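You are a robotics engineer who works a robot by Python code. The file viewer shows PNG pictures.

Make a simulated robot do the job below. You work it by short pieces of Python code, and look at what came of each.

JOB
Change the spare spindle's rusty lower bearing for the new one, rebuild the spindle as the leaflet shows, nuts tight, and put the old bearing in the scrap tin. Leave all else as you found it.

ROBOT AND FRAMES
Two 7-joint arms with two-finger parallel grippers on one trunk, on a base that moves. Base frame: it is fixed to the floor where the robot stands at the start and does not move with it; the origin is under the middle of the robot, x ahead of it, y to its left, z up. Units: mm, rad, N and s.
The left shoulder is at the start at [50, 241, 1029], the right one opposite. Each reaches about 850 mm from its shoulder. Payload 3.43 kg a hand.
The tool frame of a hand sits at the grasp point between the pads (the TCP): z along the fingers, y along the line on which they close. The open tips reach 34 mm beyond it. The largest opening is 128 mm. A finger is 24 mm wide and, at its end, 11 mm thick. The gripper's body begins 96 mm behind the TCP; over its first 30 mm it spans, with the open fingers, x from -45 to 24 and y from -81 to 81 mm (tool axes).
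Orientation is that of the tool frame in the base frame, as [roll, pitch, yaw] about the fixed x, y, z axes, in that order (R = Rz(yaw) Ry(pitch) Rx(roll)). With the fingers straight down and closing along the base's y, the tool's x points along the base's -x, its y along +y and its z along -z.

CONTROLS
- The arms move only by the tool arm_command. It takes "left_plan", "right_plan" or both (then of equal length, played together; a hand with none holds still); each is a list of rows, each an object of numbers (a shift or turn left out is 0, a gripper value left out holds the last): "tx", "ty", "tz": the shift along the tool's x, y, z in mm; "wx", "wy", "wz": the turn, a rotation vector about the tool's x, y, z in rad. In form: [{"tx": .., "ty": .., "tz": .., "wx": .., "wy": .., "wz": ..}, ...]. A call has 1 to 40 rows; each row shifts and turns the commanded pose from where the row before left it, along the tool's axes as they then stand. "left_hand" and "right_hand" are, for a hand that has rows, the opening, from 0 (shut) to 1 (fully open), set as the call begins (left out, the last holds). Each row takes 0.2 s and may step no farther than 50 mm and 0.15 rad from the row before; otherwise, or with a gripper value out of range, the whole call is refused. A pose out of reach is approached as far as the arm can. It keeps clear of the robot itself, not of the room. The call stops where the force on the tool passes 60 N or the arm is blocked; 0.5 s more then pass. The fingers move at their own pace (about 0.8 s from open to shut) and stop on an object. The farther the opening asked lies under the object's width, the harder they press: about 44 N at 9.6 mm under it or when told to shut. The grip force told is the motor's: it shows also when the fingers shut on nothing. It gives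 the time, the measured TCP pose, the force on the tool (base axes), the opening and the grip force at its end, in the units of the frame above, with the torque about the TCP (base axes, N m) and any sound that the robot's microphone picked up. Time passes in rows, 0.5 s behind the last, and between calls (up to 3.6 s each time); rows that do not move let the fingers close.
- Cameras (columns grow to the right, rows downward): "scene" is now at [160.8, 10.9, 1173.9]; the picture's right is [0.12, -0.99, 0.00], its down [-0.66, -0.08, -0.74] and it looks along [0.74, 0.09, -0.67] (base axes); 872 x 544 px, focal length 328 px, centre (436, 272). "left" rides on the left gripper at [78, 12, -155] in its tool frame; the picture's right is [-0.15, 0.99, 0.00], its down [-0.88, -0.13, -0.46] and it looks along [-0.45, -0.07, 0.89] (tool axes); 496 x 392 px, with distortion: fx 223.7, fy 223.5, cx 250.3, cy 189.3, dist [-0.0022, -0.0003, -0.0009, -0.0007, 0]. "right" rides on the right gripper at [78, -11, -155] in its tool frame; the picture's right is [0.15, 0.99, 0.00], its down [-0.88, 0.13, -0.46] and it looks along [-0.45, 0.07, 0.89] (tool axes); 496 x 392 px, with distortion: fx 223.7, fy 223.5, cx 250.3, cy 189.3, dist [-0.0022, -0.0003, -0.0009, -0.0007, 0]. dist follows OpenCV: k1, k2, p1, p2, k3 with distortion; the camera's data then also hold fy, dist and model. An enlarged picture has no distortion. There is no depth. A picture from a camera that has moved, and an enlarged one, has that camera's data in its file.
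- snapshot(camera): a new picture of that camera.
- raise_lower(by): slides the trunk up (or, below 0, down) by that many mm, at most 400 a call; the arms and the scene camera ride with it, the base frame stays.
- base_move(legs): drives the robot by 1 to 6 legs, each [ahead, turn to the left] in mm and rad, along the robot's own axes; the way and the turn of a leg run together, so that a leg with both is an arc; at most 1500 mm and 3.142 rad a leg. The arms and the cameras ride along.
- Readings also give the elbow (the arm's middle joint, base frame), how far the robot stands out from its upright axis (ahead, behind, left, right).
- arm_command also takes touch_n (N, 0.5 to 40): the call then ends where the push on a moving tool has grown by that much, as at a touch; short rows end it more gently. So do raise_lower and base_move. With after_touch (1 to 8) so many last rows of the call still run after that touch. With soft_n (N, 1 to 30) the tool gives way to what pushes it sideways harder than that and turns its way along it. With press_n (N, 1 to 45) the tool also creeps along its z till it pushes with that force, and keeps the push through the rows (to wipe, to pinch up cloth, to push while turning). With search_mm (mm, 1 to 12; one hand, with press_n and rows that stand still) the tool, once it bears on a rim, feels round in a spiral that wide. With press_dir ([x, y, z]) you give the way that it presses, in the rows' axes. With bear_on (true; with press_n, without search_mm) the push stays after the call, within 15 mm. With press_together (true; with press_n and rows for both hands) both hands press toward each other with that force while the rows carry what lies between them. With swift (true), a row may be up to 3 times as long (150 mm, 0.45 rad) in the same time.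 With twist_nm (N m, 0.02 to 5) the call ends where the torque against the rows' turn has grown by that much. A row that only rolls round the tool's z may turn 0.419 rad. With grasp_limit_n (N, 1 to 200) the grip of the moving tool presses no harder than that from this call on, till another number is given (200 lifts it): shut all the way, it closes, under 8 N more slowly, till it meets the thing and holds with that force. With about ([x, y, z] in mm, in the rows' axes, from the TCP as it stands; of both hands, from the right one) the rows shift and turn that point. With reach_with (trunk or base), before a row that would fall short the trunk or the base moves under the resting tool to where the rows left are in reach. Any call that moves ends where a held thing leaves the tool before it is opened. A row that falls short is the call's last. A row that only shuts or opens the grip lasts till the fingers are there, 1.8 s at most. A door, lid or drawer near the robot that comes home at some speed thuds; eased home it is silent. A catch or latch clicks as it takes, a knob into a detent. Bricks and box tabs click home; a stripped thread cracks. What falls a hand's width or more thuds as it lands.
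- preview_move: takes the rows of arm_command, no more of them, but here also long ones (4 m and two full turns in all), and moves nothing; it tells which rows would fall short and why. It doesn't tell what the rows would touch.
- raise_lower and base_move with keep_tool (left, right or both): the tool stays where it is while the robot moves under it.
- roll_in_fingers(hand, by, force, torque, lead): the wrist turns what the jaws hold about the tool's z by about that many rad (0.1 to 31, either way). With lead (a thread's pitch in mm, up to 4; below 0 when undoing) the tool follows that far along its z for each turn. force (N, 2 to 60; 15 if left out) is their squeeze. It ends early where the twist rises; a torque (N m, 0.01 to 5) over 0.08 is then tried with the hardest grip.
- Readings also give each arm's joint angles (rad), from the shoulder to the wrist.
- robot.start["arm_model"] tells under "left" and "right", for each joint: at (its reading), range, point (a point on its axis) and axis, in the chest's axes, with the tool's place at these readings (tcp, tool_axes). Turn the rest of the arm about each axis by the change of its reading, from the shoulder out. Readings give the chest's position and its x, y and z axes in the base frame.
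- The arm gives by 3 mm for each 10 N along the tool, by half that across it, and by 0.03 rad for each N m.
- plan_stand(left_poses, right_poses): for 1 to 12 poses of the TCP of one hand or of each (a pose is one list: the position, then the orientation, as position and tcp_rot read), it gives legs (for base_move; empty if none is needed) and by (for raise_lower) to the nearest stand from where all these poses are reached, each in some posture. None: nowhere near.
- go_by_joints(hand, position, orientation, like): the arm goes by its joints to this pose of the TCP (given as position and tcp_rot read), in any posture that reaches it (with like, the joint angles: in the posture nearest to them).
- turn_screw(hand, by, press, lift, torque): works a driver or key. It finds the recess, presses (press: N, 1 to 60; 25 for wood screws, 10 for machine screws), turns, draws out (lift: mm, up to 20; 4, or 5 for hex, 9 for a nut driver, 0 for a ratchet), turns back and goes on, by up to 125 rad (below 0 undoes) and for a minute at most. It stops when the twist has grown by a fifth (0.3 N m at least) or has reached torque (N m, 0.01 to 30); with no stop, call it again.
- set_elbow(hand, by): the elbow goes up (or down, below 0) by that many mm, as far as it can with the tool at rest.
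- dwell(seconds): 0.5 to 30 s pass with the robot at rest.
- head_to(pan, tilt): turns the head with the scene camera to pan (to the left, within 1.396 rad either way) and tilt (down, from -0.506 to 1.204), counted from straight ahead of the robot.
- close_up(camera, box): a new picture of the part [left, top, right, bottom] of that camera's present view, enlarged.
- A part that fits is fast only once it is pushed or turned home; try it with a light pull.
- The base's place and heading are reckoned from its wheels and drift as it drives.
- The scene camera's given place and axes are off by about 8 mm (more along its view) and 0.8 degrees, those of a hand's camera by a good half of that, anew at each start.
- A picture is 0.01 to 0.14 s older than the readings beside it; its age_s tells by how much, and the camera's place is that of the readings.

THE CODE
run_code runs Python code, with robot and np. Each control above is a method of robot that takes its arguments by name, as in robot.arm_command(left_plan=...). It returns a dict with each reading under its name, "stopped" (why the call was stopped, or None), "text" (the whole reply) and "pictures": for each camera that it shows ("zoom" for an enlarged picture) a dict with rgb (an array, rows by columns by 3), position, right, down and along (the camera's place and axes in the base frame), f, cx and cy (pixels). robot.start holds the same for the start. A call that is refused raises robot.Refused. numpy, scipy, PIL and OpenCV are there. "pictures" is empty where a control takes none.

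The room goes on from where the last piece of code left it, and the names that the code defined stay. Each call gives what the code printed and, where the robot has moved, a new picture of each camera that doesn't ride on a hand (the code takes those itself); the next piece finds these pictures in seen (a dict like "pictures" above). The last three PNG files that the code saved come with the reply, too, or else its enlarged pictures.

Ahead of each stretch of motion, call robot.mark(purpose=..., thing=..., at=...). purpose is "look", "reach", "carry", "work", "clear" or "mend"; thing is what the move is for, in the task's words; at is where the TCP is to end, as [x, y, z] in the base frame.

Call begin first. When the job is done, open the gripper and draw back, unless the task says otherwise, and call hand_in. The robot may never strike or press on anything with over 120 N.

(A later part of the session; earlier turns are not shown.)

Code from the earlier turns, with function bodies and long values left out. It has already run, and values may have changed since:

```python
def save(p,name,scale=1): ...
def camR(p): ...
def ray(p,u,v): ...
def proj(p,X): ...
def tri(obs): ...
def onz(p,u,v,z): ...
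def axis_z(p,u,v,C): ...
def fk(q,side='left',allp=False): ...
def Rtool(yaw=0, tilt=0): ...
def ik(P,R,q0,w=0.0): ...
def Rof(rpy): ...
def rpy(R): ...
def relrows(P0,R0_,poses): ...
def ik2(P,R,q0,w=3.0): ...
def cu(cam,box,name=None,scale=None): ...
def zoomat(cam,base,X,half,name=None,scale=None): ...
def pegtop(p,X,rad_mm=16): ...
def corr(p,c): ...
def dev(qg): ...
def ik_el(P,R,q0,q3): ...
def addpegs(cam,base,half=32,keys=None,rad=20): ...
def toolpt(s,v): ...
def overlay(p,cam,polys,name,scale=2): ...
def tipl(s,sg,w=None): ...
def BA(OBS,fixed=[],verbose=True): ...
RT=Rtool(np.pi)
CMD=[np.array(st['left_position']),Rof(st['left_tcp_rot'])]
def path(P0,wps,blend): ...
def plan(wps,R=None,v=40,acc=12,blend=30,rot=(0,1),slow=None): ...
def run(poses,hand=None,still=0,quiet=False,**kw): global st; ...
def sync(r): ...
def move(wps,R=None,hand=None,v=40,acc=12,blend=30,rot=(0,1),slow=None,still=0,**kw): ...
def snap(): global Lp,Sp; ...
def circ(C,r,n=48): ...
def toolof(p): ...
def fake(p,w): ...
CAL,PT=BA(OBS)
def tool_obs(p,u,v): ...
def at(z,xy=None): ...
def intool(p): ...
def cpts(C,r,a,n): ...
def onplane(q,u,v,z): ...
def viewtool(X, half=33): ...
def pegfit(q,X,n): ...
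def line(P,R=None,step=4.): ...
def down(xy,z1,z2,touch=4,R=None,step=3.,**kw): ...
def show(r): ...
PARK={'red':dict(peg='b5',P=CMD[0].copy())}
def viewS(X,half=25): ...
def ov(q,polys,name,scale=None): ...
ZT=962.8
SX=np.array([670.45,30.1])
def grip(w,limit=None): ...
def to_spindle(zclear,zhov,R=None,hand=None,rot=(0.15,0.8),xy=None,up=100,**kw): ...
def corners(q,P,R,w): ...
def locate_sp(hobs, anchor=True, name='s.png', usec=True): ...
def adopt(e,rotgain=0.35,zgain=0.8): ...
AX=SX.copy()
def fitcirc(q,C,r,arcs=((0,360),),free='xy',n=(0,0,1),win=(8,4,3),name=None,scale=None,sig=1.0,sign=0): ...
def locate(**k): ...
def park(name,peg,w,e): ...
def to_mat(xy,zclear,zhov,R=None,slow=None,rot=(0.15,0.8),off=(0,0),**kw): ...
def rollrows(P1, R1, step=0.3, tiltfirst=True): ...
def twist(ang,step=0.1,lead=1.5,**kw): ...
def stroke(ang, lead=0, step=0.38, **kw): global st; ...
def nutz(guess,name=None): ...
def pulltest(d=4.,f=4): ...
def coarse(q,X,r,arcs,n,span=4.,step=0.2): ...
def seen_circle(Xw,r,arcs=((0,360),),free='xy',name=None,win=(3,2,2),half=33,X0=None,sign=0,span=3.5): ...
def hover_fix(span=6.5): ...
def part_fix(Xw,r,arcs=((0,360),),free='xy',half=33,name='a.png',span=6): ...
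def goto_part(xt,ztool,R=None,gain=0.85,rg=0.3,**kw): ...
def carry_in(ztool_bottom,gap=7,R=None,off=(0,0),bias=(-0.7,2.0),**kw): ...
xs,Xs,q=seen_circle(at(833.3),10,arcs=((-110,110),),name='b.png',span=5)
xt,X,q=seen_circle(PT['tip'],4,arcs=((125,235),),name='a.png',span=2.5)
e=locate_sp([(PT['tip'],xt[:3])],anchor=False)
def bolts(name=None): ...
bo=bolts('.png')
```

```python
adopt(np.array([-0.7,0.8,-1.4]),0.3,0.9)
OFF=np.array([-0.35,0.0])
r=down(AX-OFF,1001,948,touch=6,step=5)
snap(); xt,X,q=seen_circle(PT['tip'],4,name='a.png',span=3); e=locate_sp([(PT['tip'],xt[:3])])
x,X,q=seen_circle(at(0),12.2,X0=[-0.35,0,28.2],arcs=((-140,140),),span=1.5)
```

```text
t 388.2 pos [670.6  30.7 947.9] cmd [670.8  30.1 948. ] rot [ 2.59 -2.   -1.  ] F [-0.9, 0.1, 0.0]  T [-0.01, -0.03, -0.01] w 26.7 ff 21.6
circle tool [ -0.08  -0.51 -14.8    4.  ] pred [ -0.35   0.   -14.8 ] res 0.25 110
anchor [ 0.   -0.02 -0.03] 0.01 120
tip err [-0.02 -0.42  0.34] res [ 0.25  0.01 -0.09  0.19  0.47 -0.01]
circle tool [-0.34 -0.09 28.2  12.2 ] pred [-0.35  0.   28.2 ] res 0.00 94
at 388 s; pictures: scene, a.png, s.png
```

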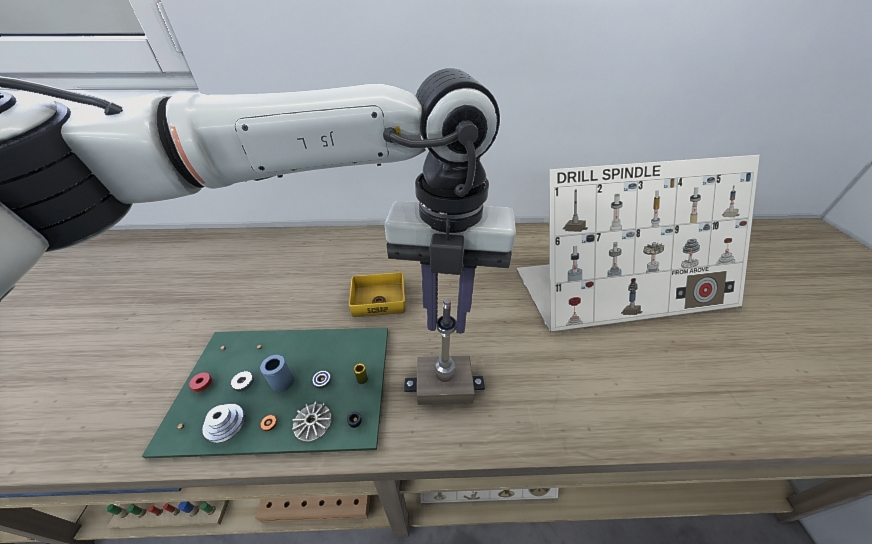

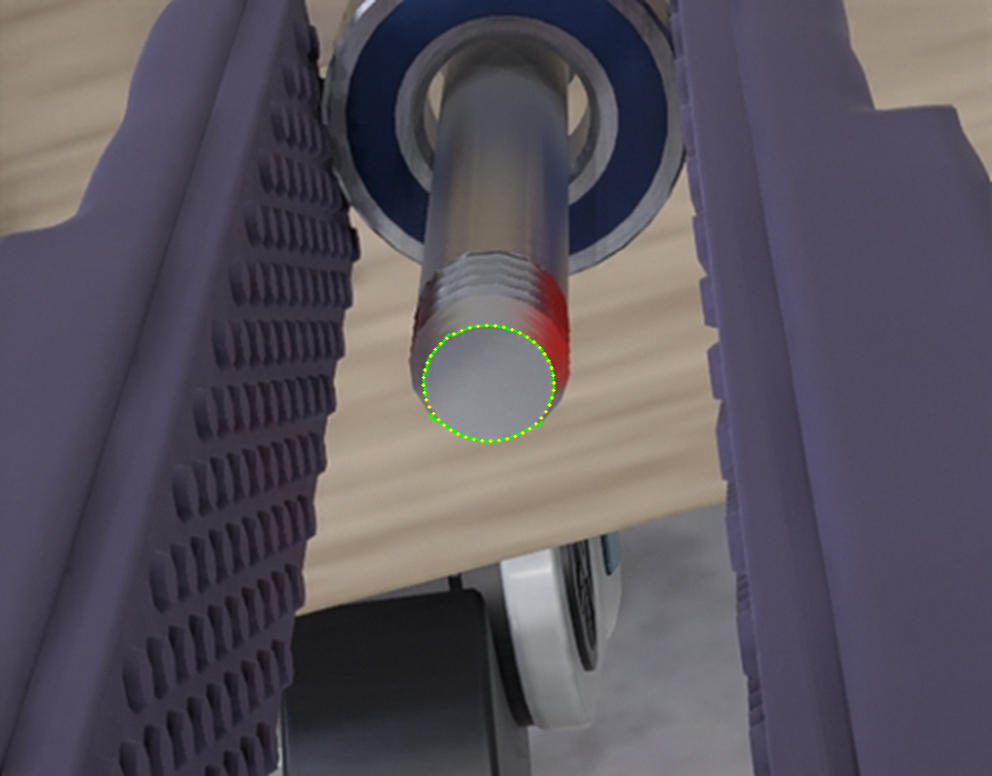

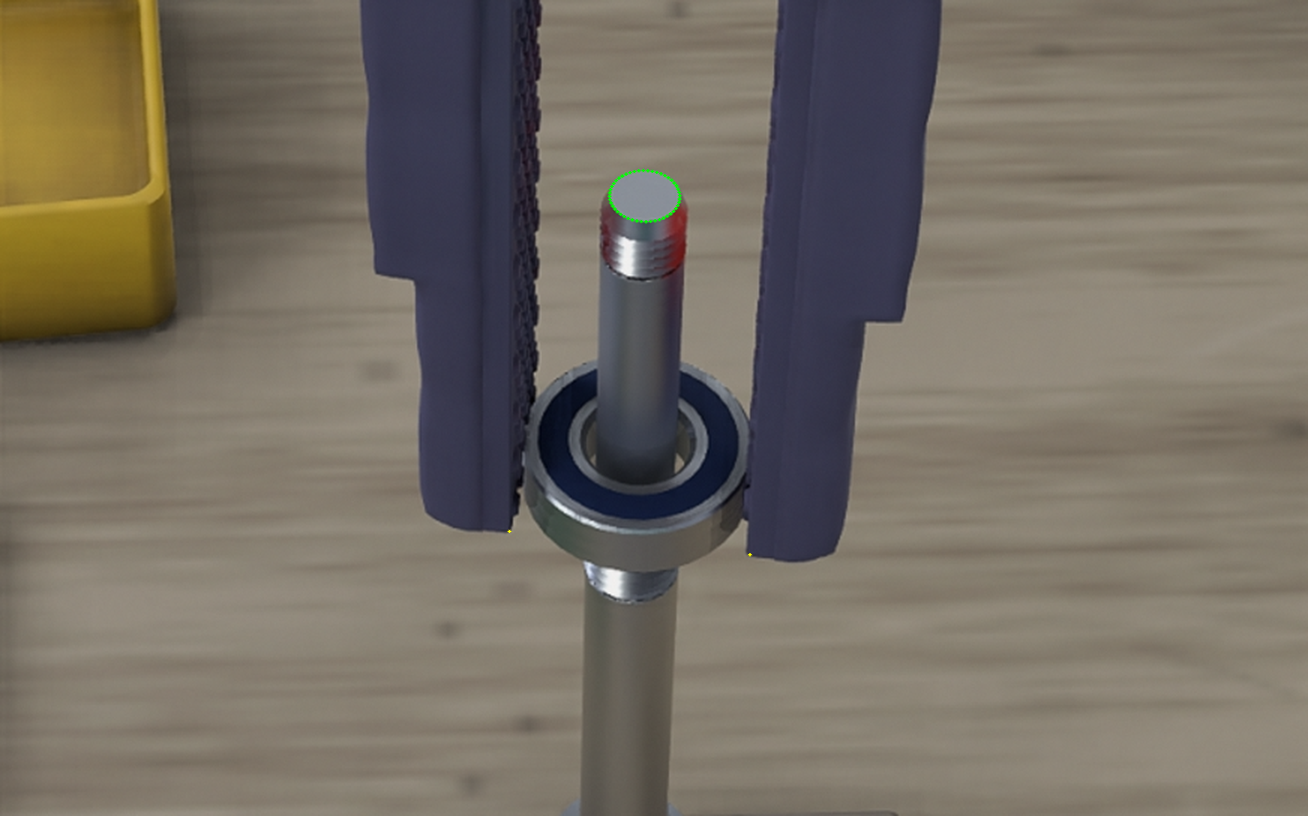

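```python
adopt(e*0.8,0.3,0.9)
def slide(xy,z1,zseat,touch=6,R=None,over=2.5,step=5.,fine=7.):
    R=RT if R is None else R; xy=np.array(xy[:2]); ps=line(at(z1,xy),R,4.)
    za=zseat+fine
    if z1>za:
        n=int(np.ceil((z1-za)/step)); ps+=[(at(z1+(za-z1)*(i+1)/n,xy),R) for i in range(n)]
    else: za=z1
    n=int(np.ceil((za-zseat+over)/1.7)); ps+=[(at(za+(zseat-over-za)*(i+1)/n,xy),R) for i in range(n)]
    r=run(ps,touch_n=touch,quiet=True)
    if r['stopped']: CMD[0][:2]=xy; CMD[1]=R.copy()
    show(r); return r
r=slide(AX-OFF,944,869.5,touch=6)
snap(); x,X,q=seen_circle(at(0),12.2,X0=[-0.35,0,28.2],arcs=((-140,140),),span=1.5,name='a.png')
s=viewS(at(845,SX),28); print(fitcirc(s,at(841.3),12.2,free='yz',arcs=((125,235),(35,70),(290,325)),win=(6,3,2),name='s.png'))
```

```text
t 393.5 pos [670.1  29.1 870.7] cmd [670.8  30.1 870.7] rot [ 2.59 -2.   -1.  ] F [-0.5, -0.5, 0.6]  T [-0.03, 0.01, 0.0] w 26.7 ff 22.1
    ["stopped in row 22 (left hand): the force on the tool changed by as much as was asked; the commanded pose now lies on the row's line, as far along as the tool got"]
circle tool [-0.33 -0.09 28.2  12.2 ] pred [-0.35  0.   28.2 ] res 0.01 93
(array([670.45,  30.47, 841.23,  12.2 ]), 0.02549181053978394, 61)
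at 393 s; pictures: scene, a.png, s.png
```

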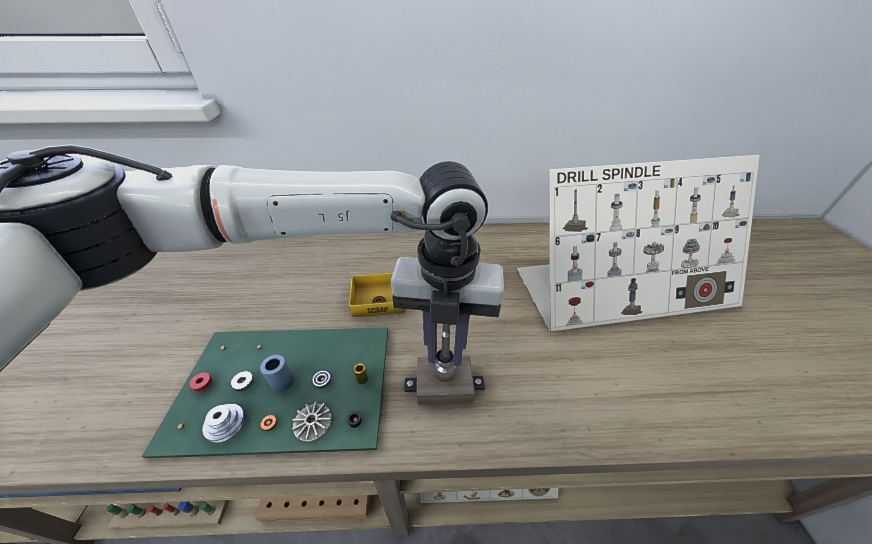

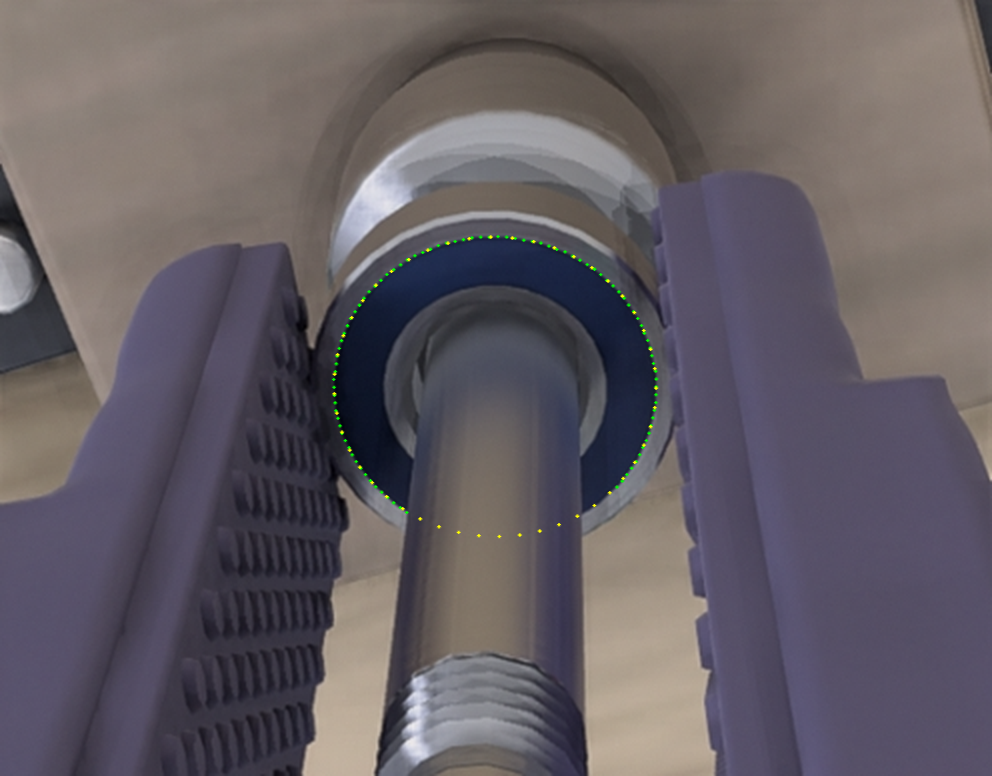

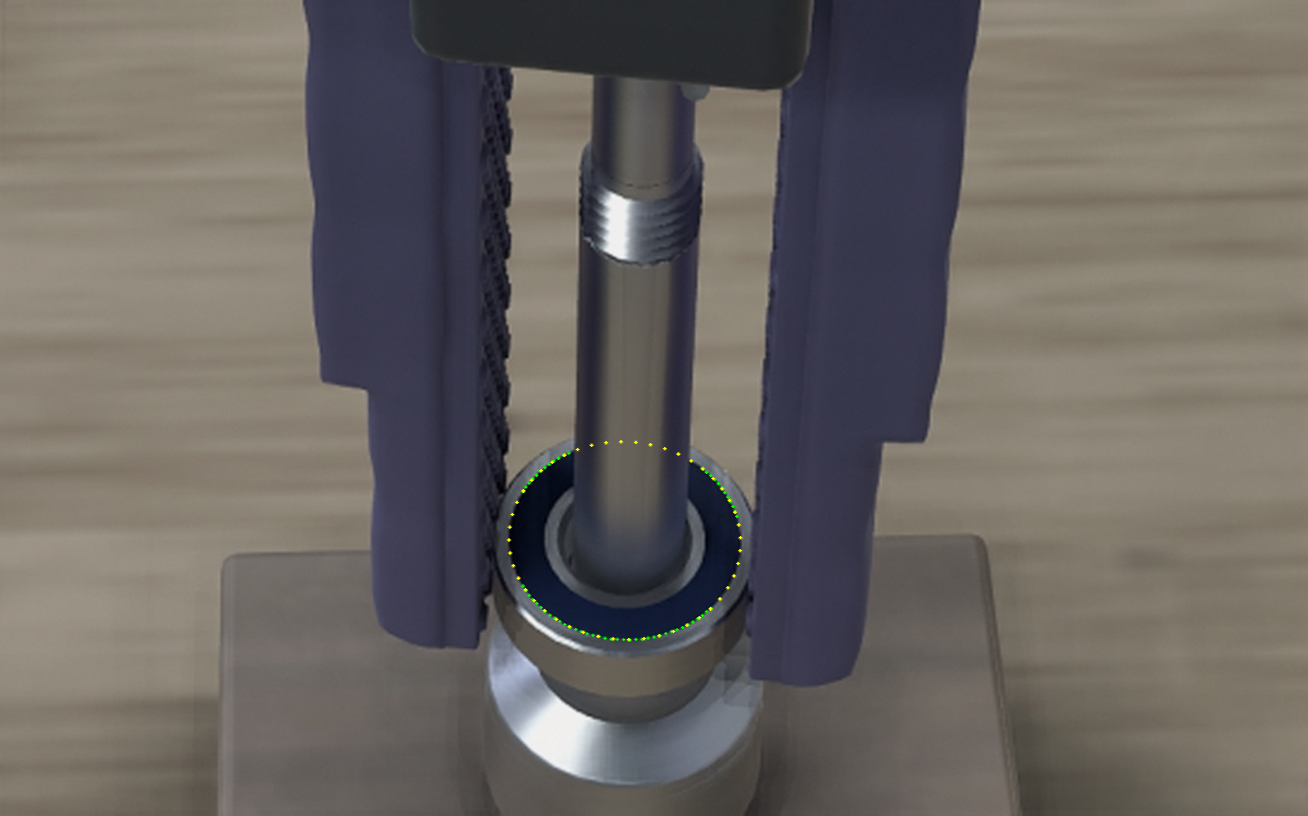

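```python
CMD[0][2]=869.8
def leave(name,w):
    robot.mark(purpose='clear',thing=name,at=at(1020).tolist()); grip(w)
def fetch(name,zhov,R=None,hand=None,bias=(0.5,-1.5),zclear=1000):
    P=PARK[name]['P']; robot.mark(purpose='reach',thing=name,at=P.tolist())
    r=to_mat(P[:2]+bias,zclear,zhov,R=R,hand=hand); CMD[0][:2]-=np.array(bias); return r
leave('new bearing',37)
fetch('brass sleeve',846)
x,X,xz,q=part_fix(at(801.1,PARK['brass sleeve']['P'][:2]),9)
```

```text
t 394.4 pos [670.1  29.2 870.7] cmd [670.8  30.1 869.8] rot [ 2.59 -2.   -1.  ] F [-0.5, -0.2, -0.1] [0.14, -0.09, -0.22] T [0.0, -0.02, 0.0] w 36.9 ff 0.1
t 397.6 pos [657.2 169.8 843.4] cmd [658.91 169.35 846.  ] rot [ 2.59 -2.   -1.  ] F [0.5, 0.6, -0.4]  T [0.0, -0.01, 0.0] w 36.9 ff 0.1
circle tool [ 0.93  2.78 44.9   9.  ] pred [ 0.   0.  44.9] res 0.26 120
  with z free [ 0.86  2.77 45.09  9.  ] reading dz -2.6000000000000227
at 398 s; pictures: scene, a.png
```

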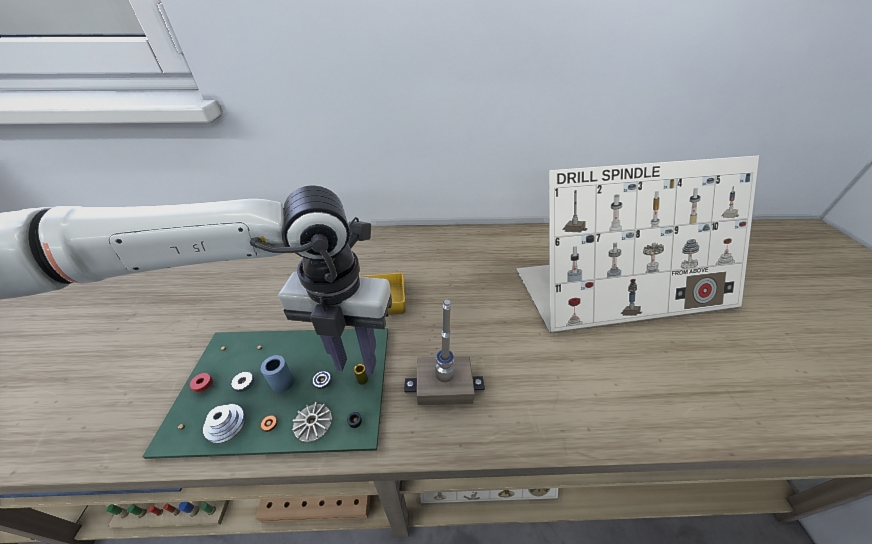

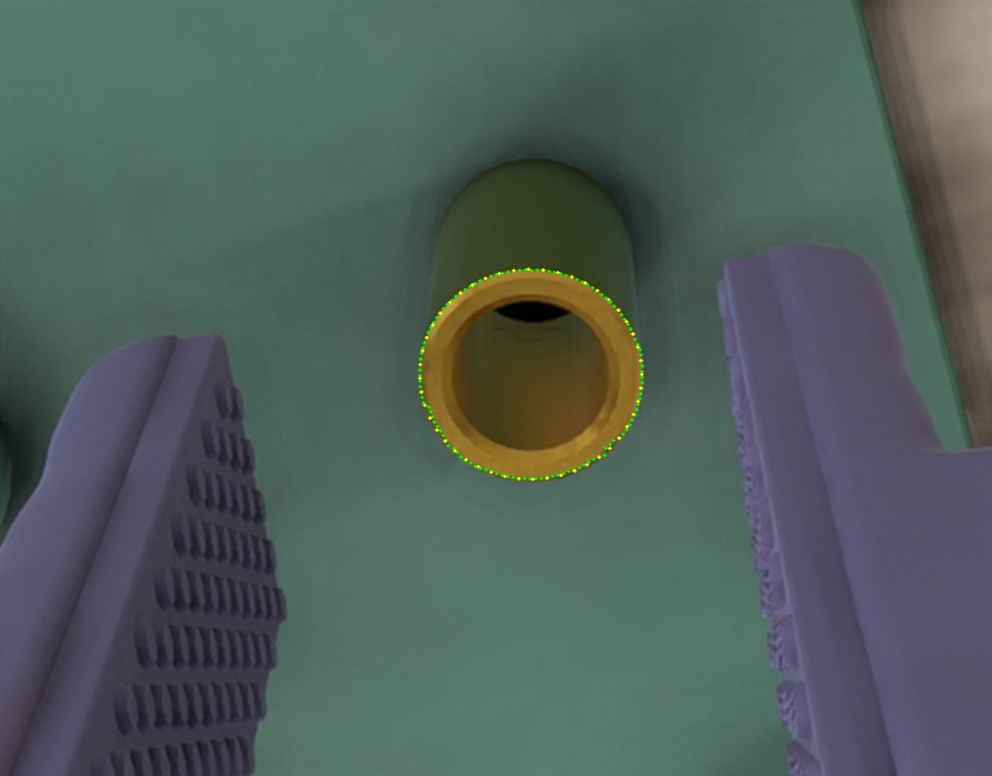

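```python
goto_part([1.1,2.8,44.2],17,gain=0.95,hand=30)
grip(0,20)
x,X,xz,q=part_fix(CMD[0]+CMD[1]@[0,0,17],9,arcs=((-70,70),(110,250)),span=3)
xb=fitcirc(viewtool([0,0,45],40),[x[0],0,50.2],9,arcs=((-60,60),),win=(6,3,2),name='b.png'); print('bottom',xb)
```

```text
t 399.5 pos [660.2 167.8 817.4] cmd [659.46 168.2  818.8 ] rot [ 4.59 -2.   -1.  ] F [0.7, 0.3, 0.0]  T [0.0, 0.01, 0.01] w 29.6 ff 0.0
t 400.5 pos [658.1 168.1 817.4] cmd [659.46 168.2  818.8 ] rot [-2.59 -4.   -1.01] F [-0.6, 0.9, -0.1] [-0.03, 0.11, 0.22] T [0.02, 0.02, 0.01] w 17.1 ff 16.7
circle tool [-0.78 -0.09 17.    9.  ] pred [ 0.  0. 17.] res 0.25 84
  with z free [-1.08 -0.16 17.74  9.  ] reading dz -1.3985638283814978
bottom (array([-1.06, -0.27, 50.2 ,  9.  ]), 0.0523036941922862, 37)
at 401 s; pictures: scene, a.png, b.png
```

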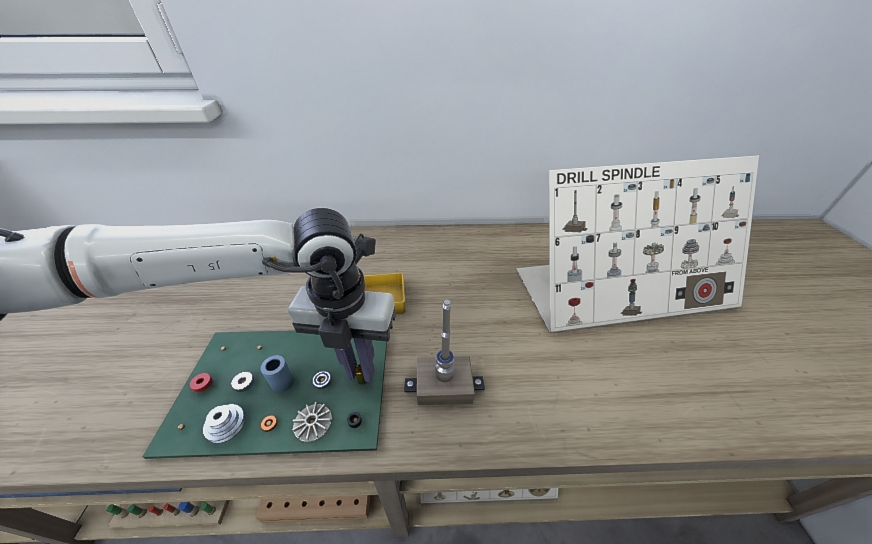

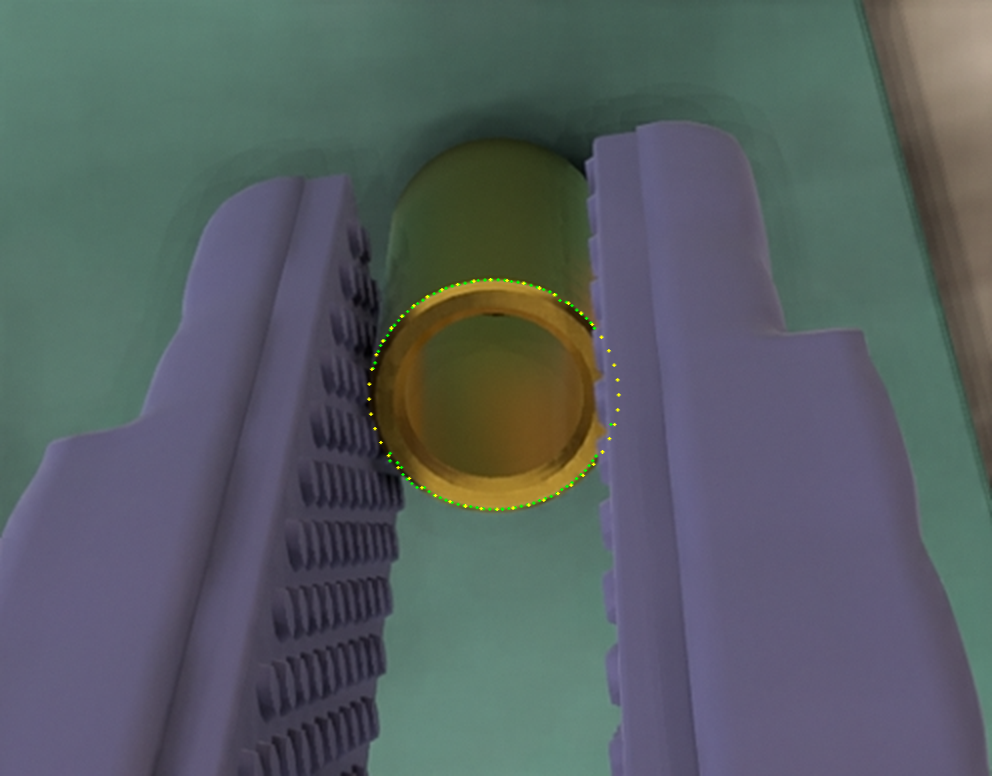

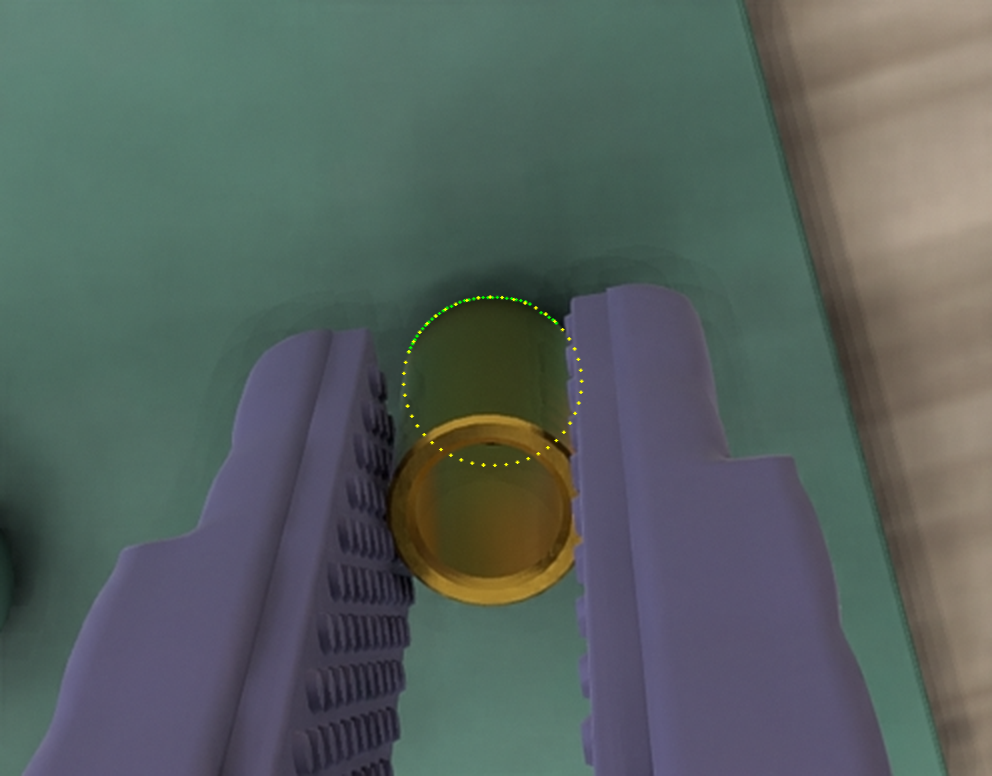

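```python
OFF=np.array([-1.0,0.1])
robot.mark(purpose='carry',thing='brass sleeve',at=at(892).tolist())
carry_in(50.7,off=OFF,bias=(-0.3,2.5))
snap(); bo=bolts(); e=locate_sp(bo,anchor=False)
q=viewtool([0,0,50],45); ov(q,[circ(CMD[1].T@(PT['tip']-CMD[0]-e),4)],'a.png')
```

```text
t 403.5 pos [ 670.9   30.2 1020.6] cmd [ 671.15   32.5  1020.5 ] rot [-3.59  1.    2.  ] F [1.0, 0.8, -0.5]  T [0.01, 0.0, -0.01] w 17.1 ff 16.4
boltL [-10.66 -57.07 254.39   4.48] pred [-10.09 -56.68 254.39] 0.25 120
boltR [  6.56  56.06 254.39   4.34] pred [  7.2   56.66 254.39] 0.25 120
tip err [ 0.58 -0.01  0.33] res [-0.5   0.02  0.47 -0.1  -0.55 -0.    0.59 -0.24]
at 404 s; pictures: scene, s.png, a.png
```

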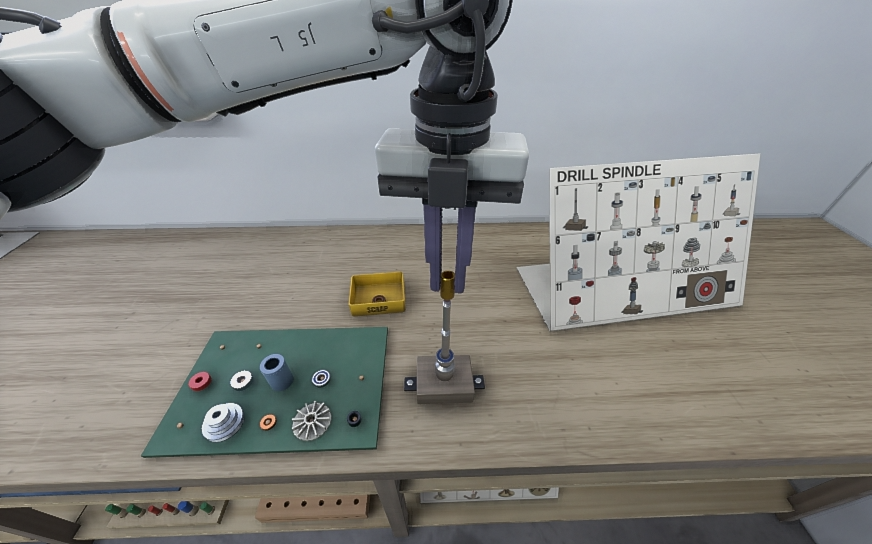

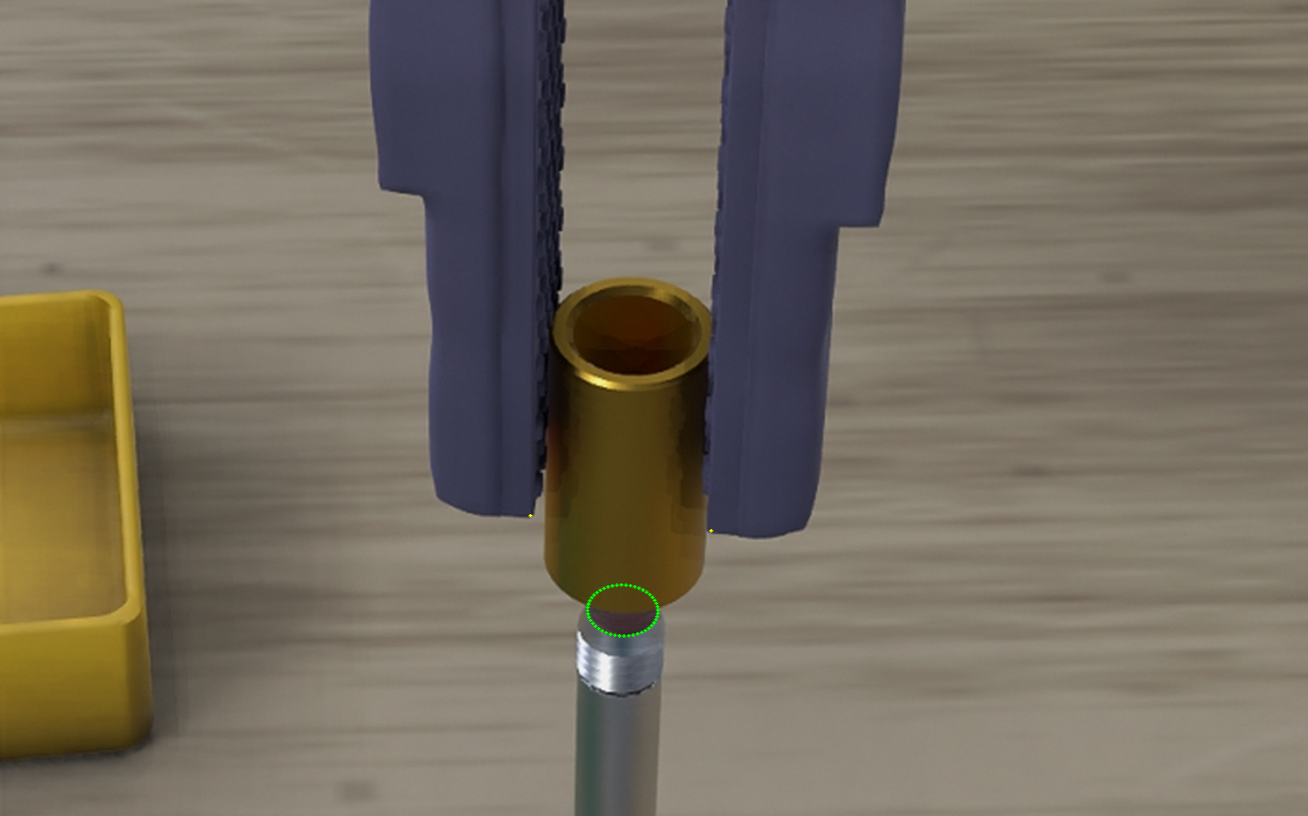

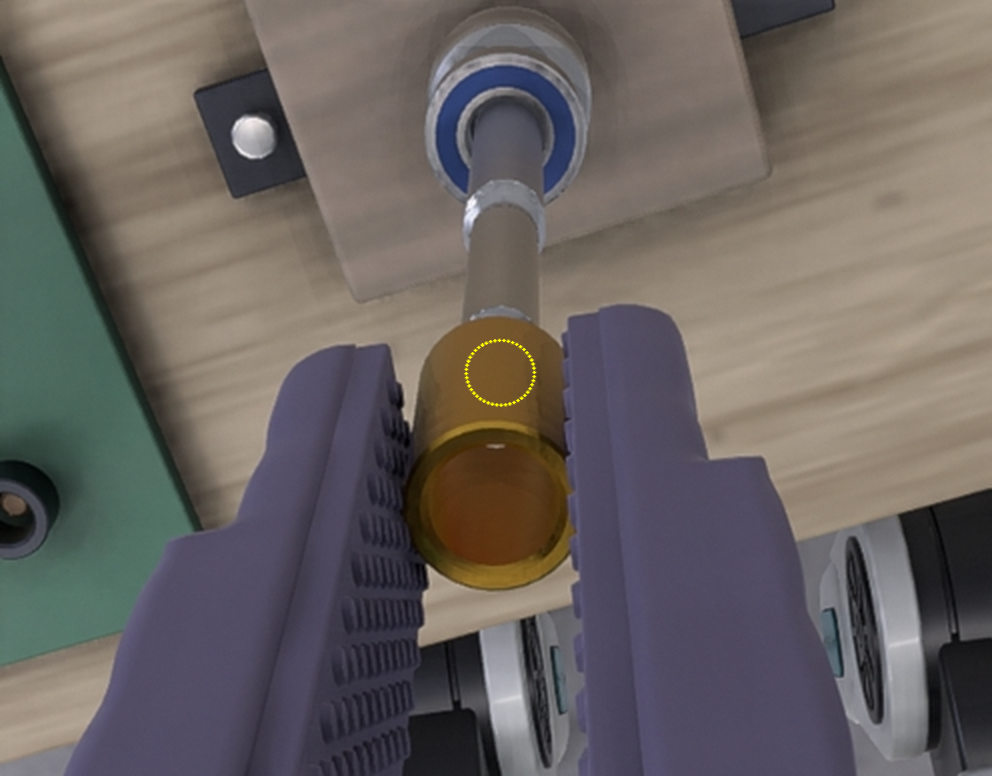

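```python
adopt(e*[0.6,0.8,0.8]+[0,-0.2,0],0.3,0.9)
r=slide(AX-OFF,1016.5,892,touch=7)
snap(); x,X,q=seen_circle(at(0),9,X0=[-1,0,17.2],arcs=((-70,70),),span=1.5,name='a.png')
s=viewS(at(860,SX),28); ov(s,[circ(at(874.9),9),circ(at(841.3),9)],'s.png')
```

```text
t 410.7 pos [670.6  30.6 892.8] cmd [671.45  30.   892.8 ] rot [-3.59  2.    0.  ] F [-1.8, -2.8, 0.7]  T [-0.04, 0.0, 0.01] w 17.1 ff 16.8
    ["stopped in row 32 (left hand): the force on the tool changed by as much as was asked; the commanded pose now lies on the row's line, as far along as the tool got"]
circle tool [-0.88 -0.11 17.2   9.  ] pred [-1.   0.  17.2] res 0.01 42
at 411 s; pictures: scene, a.png, s.png
```

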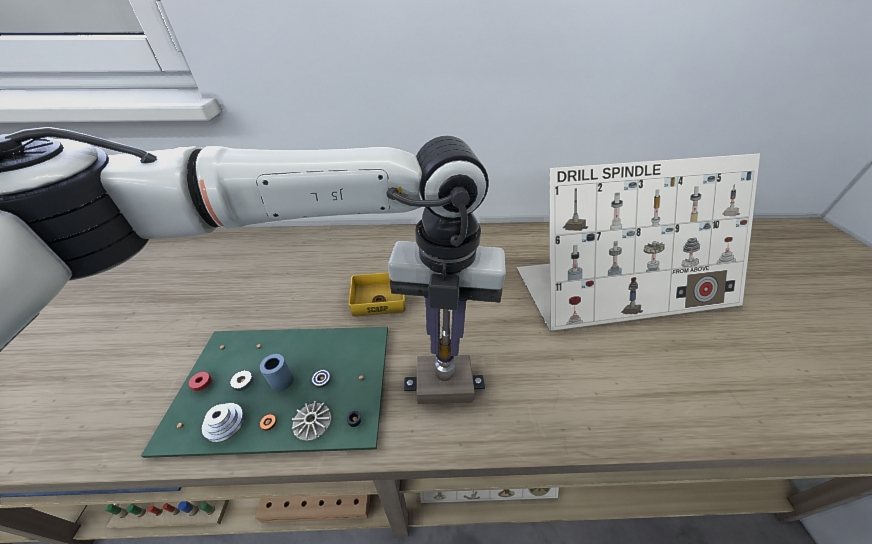

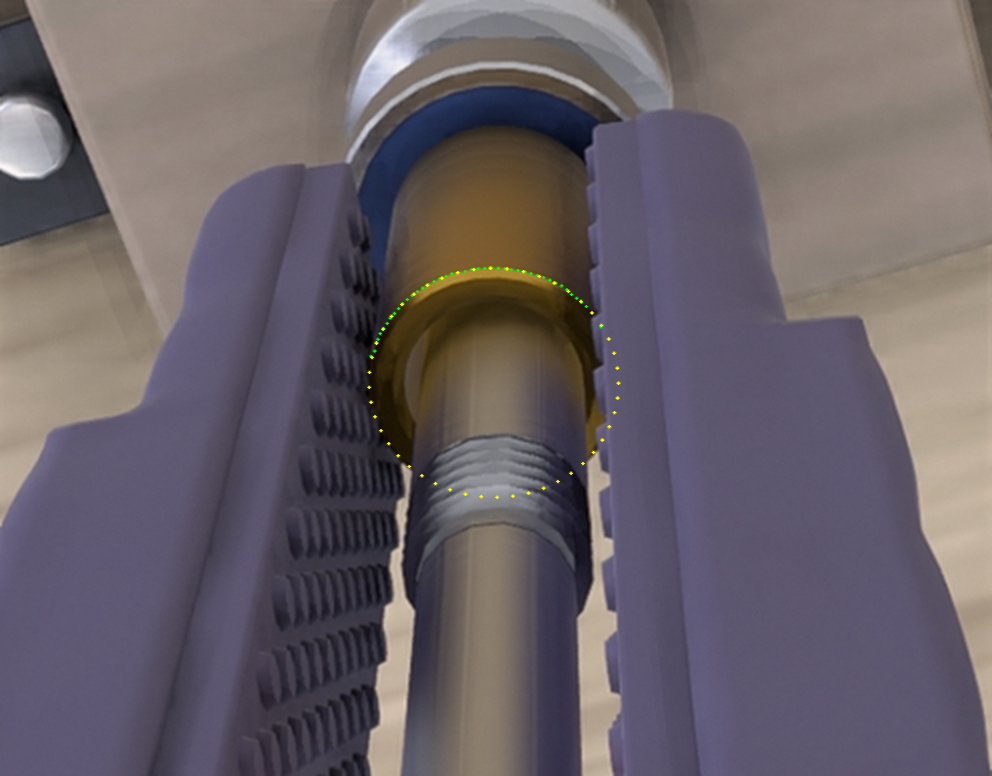

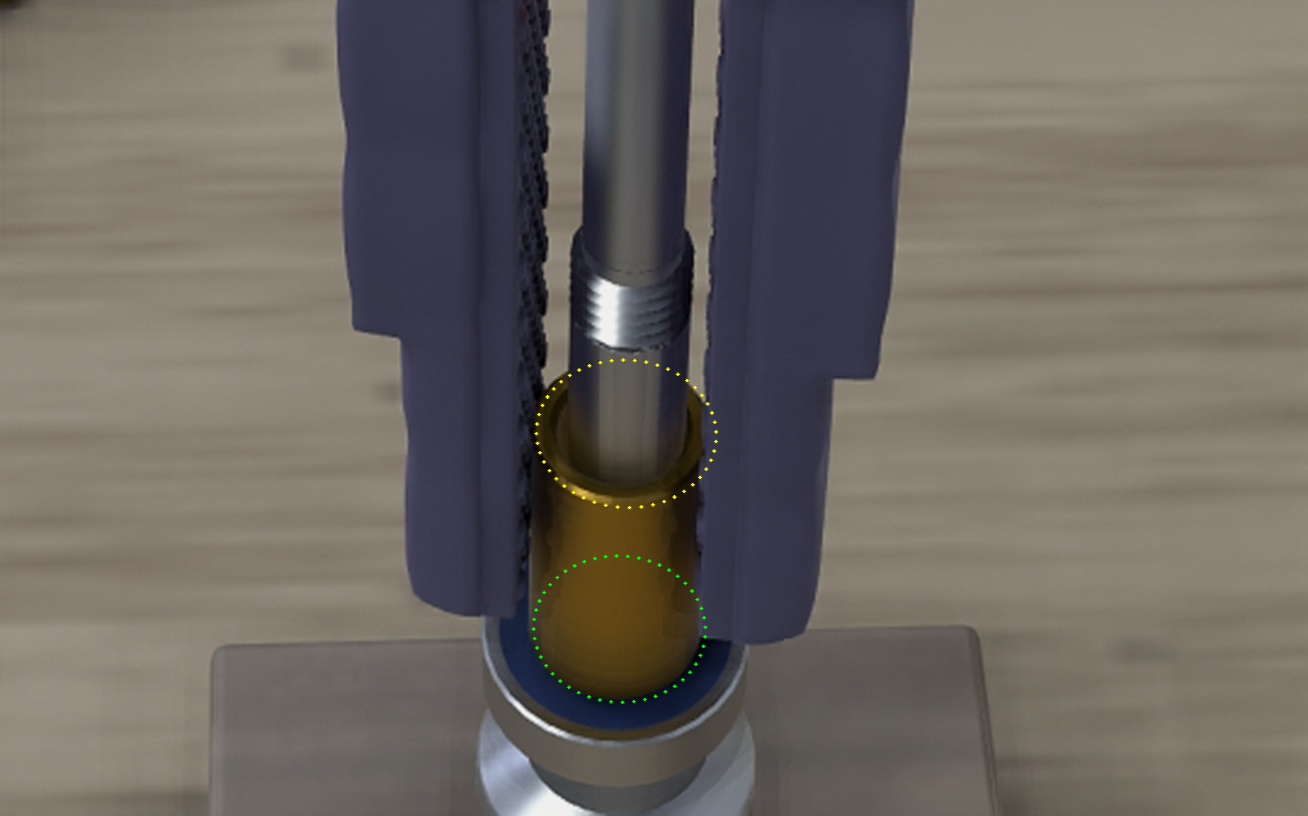

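```python
CMD[0][2]=892.3; CMD[0][:2]+=[0.5,0.8]
leave('brass sleeve',38)
fetch('upper bearing',820,bias=(0,-1.5))
x,X,xz,q=part_fix(at(775.5,PARK['upper bearing']['P'][:2]),12.2)
```

```text
t 411.4 pos [671.7  33.1 891.6] cmd [671.95  30.8  892.3 ] rot [-3.59  3.    0.01] F [-0.5, 0.1, 0.4] [-0.7, -1.18, 0.32] T [-0.05, -0.01, 0.0] w 38.2 ff 0.1
t 414.7 pos [647.4 235.7 819.2] cmd [647.1  234.34 820.  ] rot [ 0.59 -0.    0.  ] F [-0.1, -0.2, 0.3]  T [0.0, 0.01, 0.01] w 38.2 ff 0.0
circle tool [ 1.86  1.98 44.5  12.2 ] pred [ 0.   0.  44.5] res 0.01 120
  with z free [ 1.95  1.99 44.24 12.2 ] reading dz -0.7999999999999545
at 415 s; pictures: scene, a.png
```

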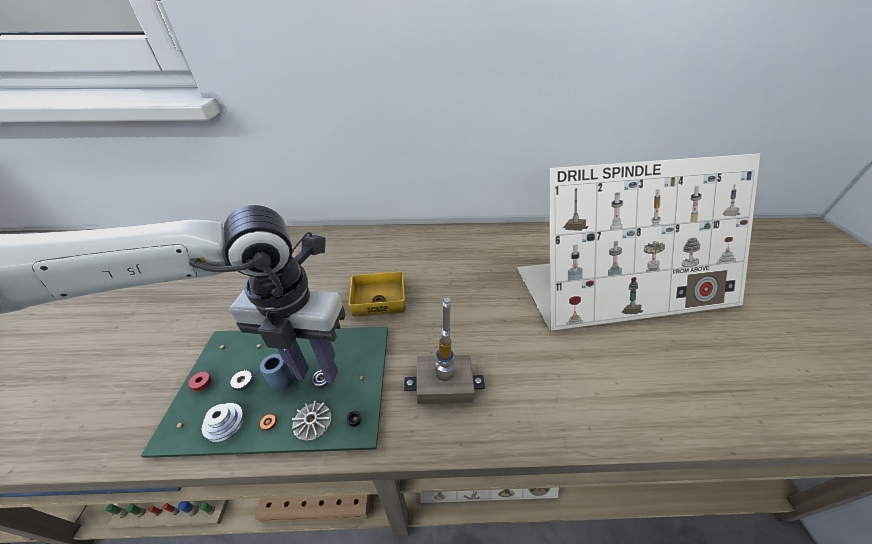

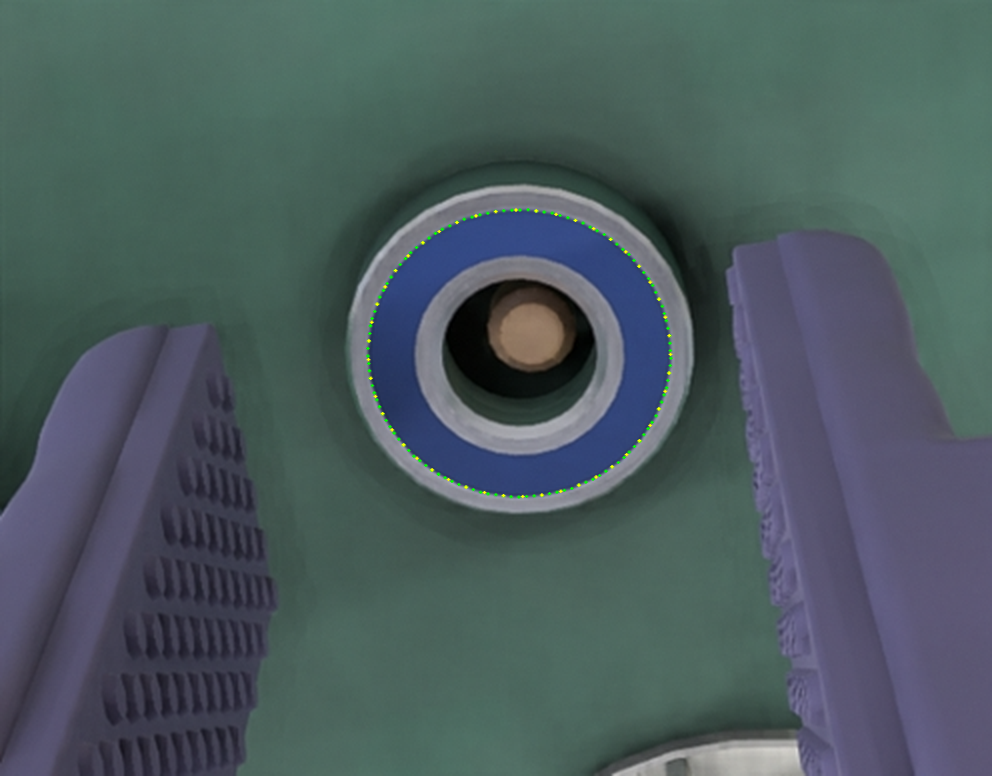

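```python
goto_part([1.95,2.0,44.1],27.4,gain=0.85)
grip(0,22)
x,X,xz,q=part_fix(CMD[0]+CMD[1]@[0,0,27.4],12.2,span=3,name=None)
OFF=np.array([xz[0],0.1]); ZB=xz[2]+8; print(OFF,ZB)
assert abs(OFF[0])<2 and 34<ZB<37.5
robot.mark(purpose='carry',thing='upper bearing',at=at(875.3+ZB).tolist())
carry_in(ZB,off=OFF,bias=(-0.3,2.0))
snap(); bo=bolts(); xt,X,q=seen_circle(PT['tip'],4,arcs=((125,235),),name='a.png',span=2.5); e=locate_sp(bo,anchor=False); e2=locate_sp(bo+[(PT['tip'],xt[:3])],anchor=False)
```

```text
t 415.8 pos [646.4 234.6 802.9] cmd [648.76 234.14 803.3 ] rot [ 0.59  2.   -0.  ] F [0.0, -0.2, 0.3]  T [0.02, 0.01, -0.03] w 38.2 ff 0.2
t 417.1 pos [646.7 234.7 802.7] cmd [648.76 234.14 803.3 ] rot [ 0.59 -0.    0.  ] F [-0.4, 0.3, 0.6] [-0.03, -0.04, -0.03] T [0.03, 0.06, 0.01] w 26.7 ff 21.2
circle tool [ 0.82 -0.11 27.4  12.2 ] pred [-0.  -0.  27.4] res 0.25 120
  with z free [ 1.03 -0.06 26.86 12.2 ] reading dz -0.5996979063085064
[1.03 0.1 ] 34.86019967094145
t 420.3 pos [ 668.8   31.4 1005. ] cmd [ 669.12   32.   1004.66] rot [ 0.59 -0.    0.  ] F [0.2, 0.2, -0.6]  T [0.01, -0.01, 0.01] w 26.6 ff 21.7
boltL [ -8.32 -54.86 238.55   4.47] pred [ -8.07 -56.68 238.55] 0.27 120
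boltR [  8.82  58.34 238.55   4.35] pred [  9.22  56.66 238.55] 0.25 119
circle tool [ 1.53  1.35 41.86  4.  ] pred [ 1.03 -0.1  41.86] res 0.25 37
tip err [ 0.03  1.54 -0.13] res [-0.63  0.32  0.52 -0.42 -0.33 -0.11  0.44 -0.52]
tip err [-0.37  1.46  0.26] res [-0.3   0.07  0.1  -0.47  0.27  0.37 -0.23  0.02  0.65 -0.36]
at 420 s; pictures: scene, a.png, s.png
```

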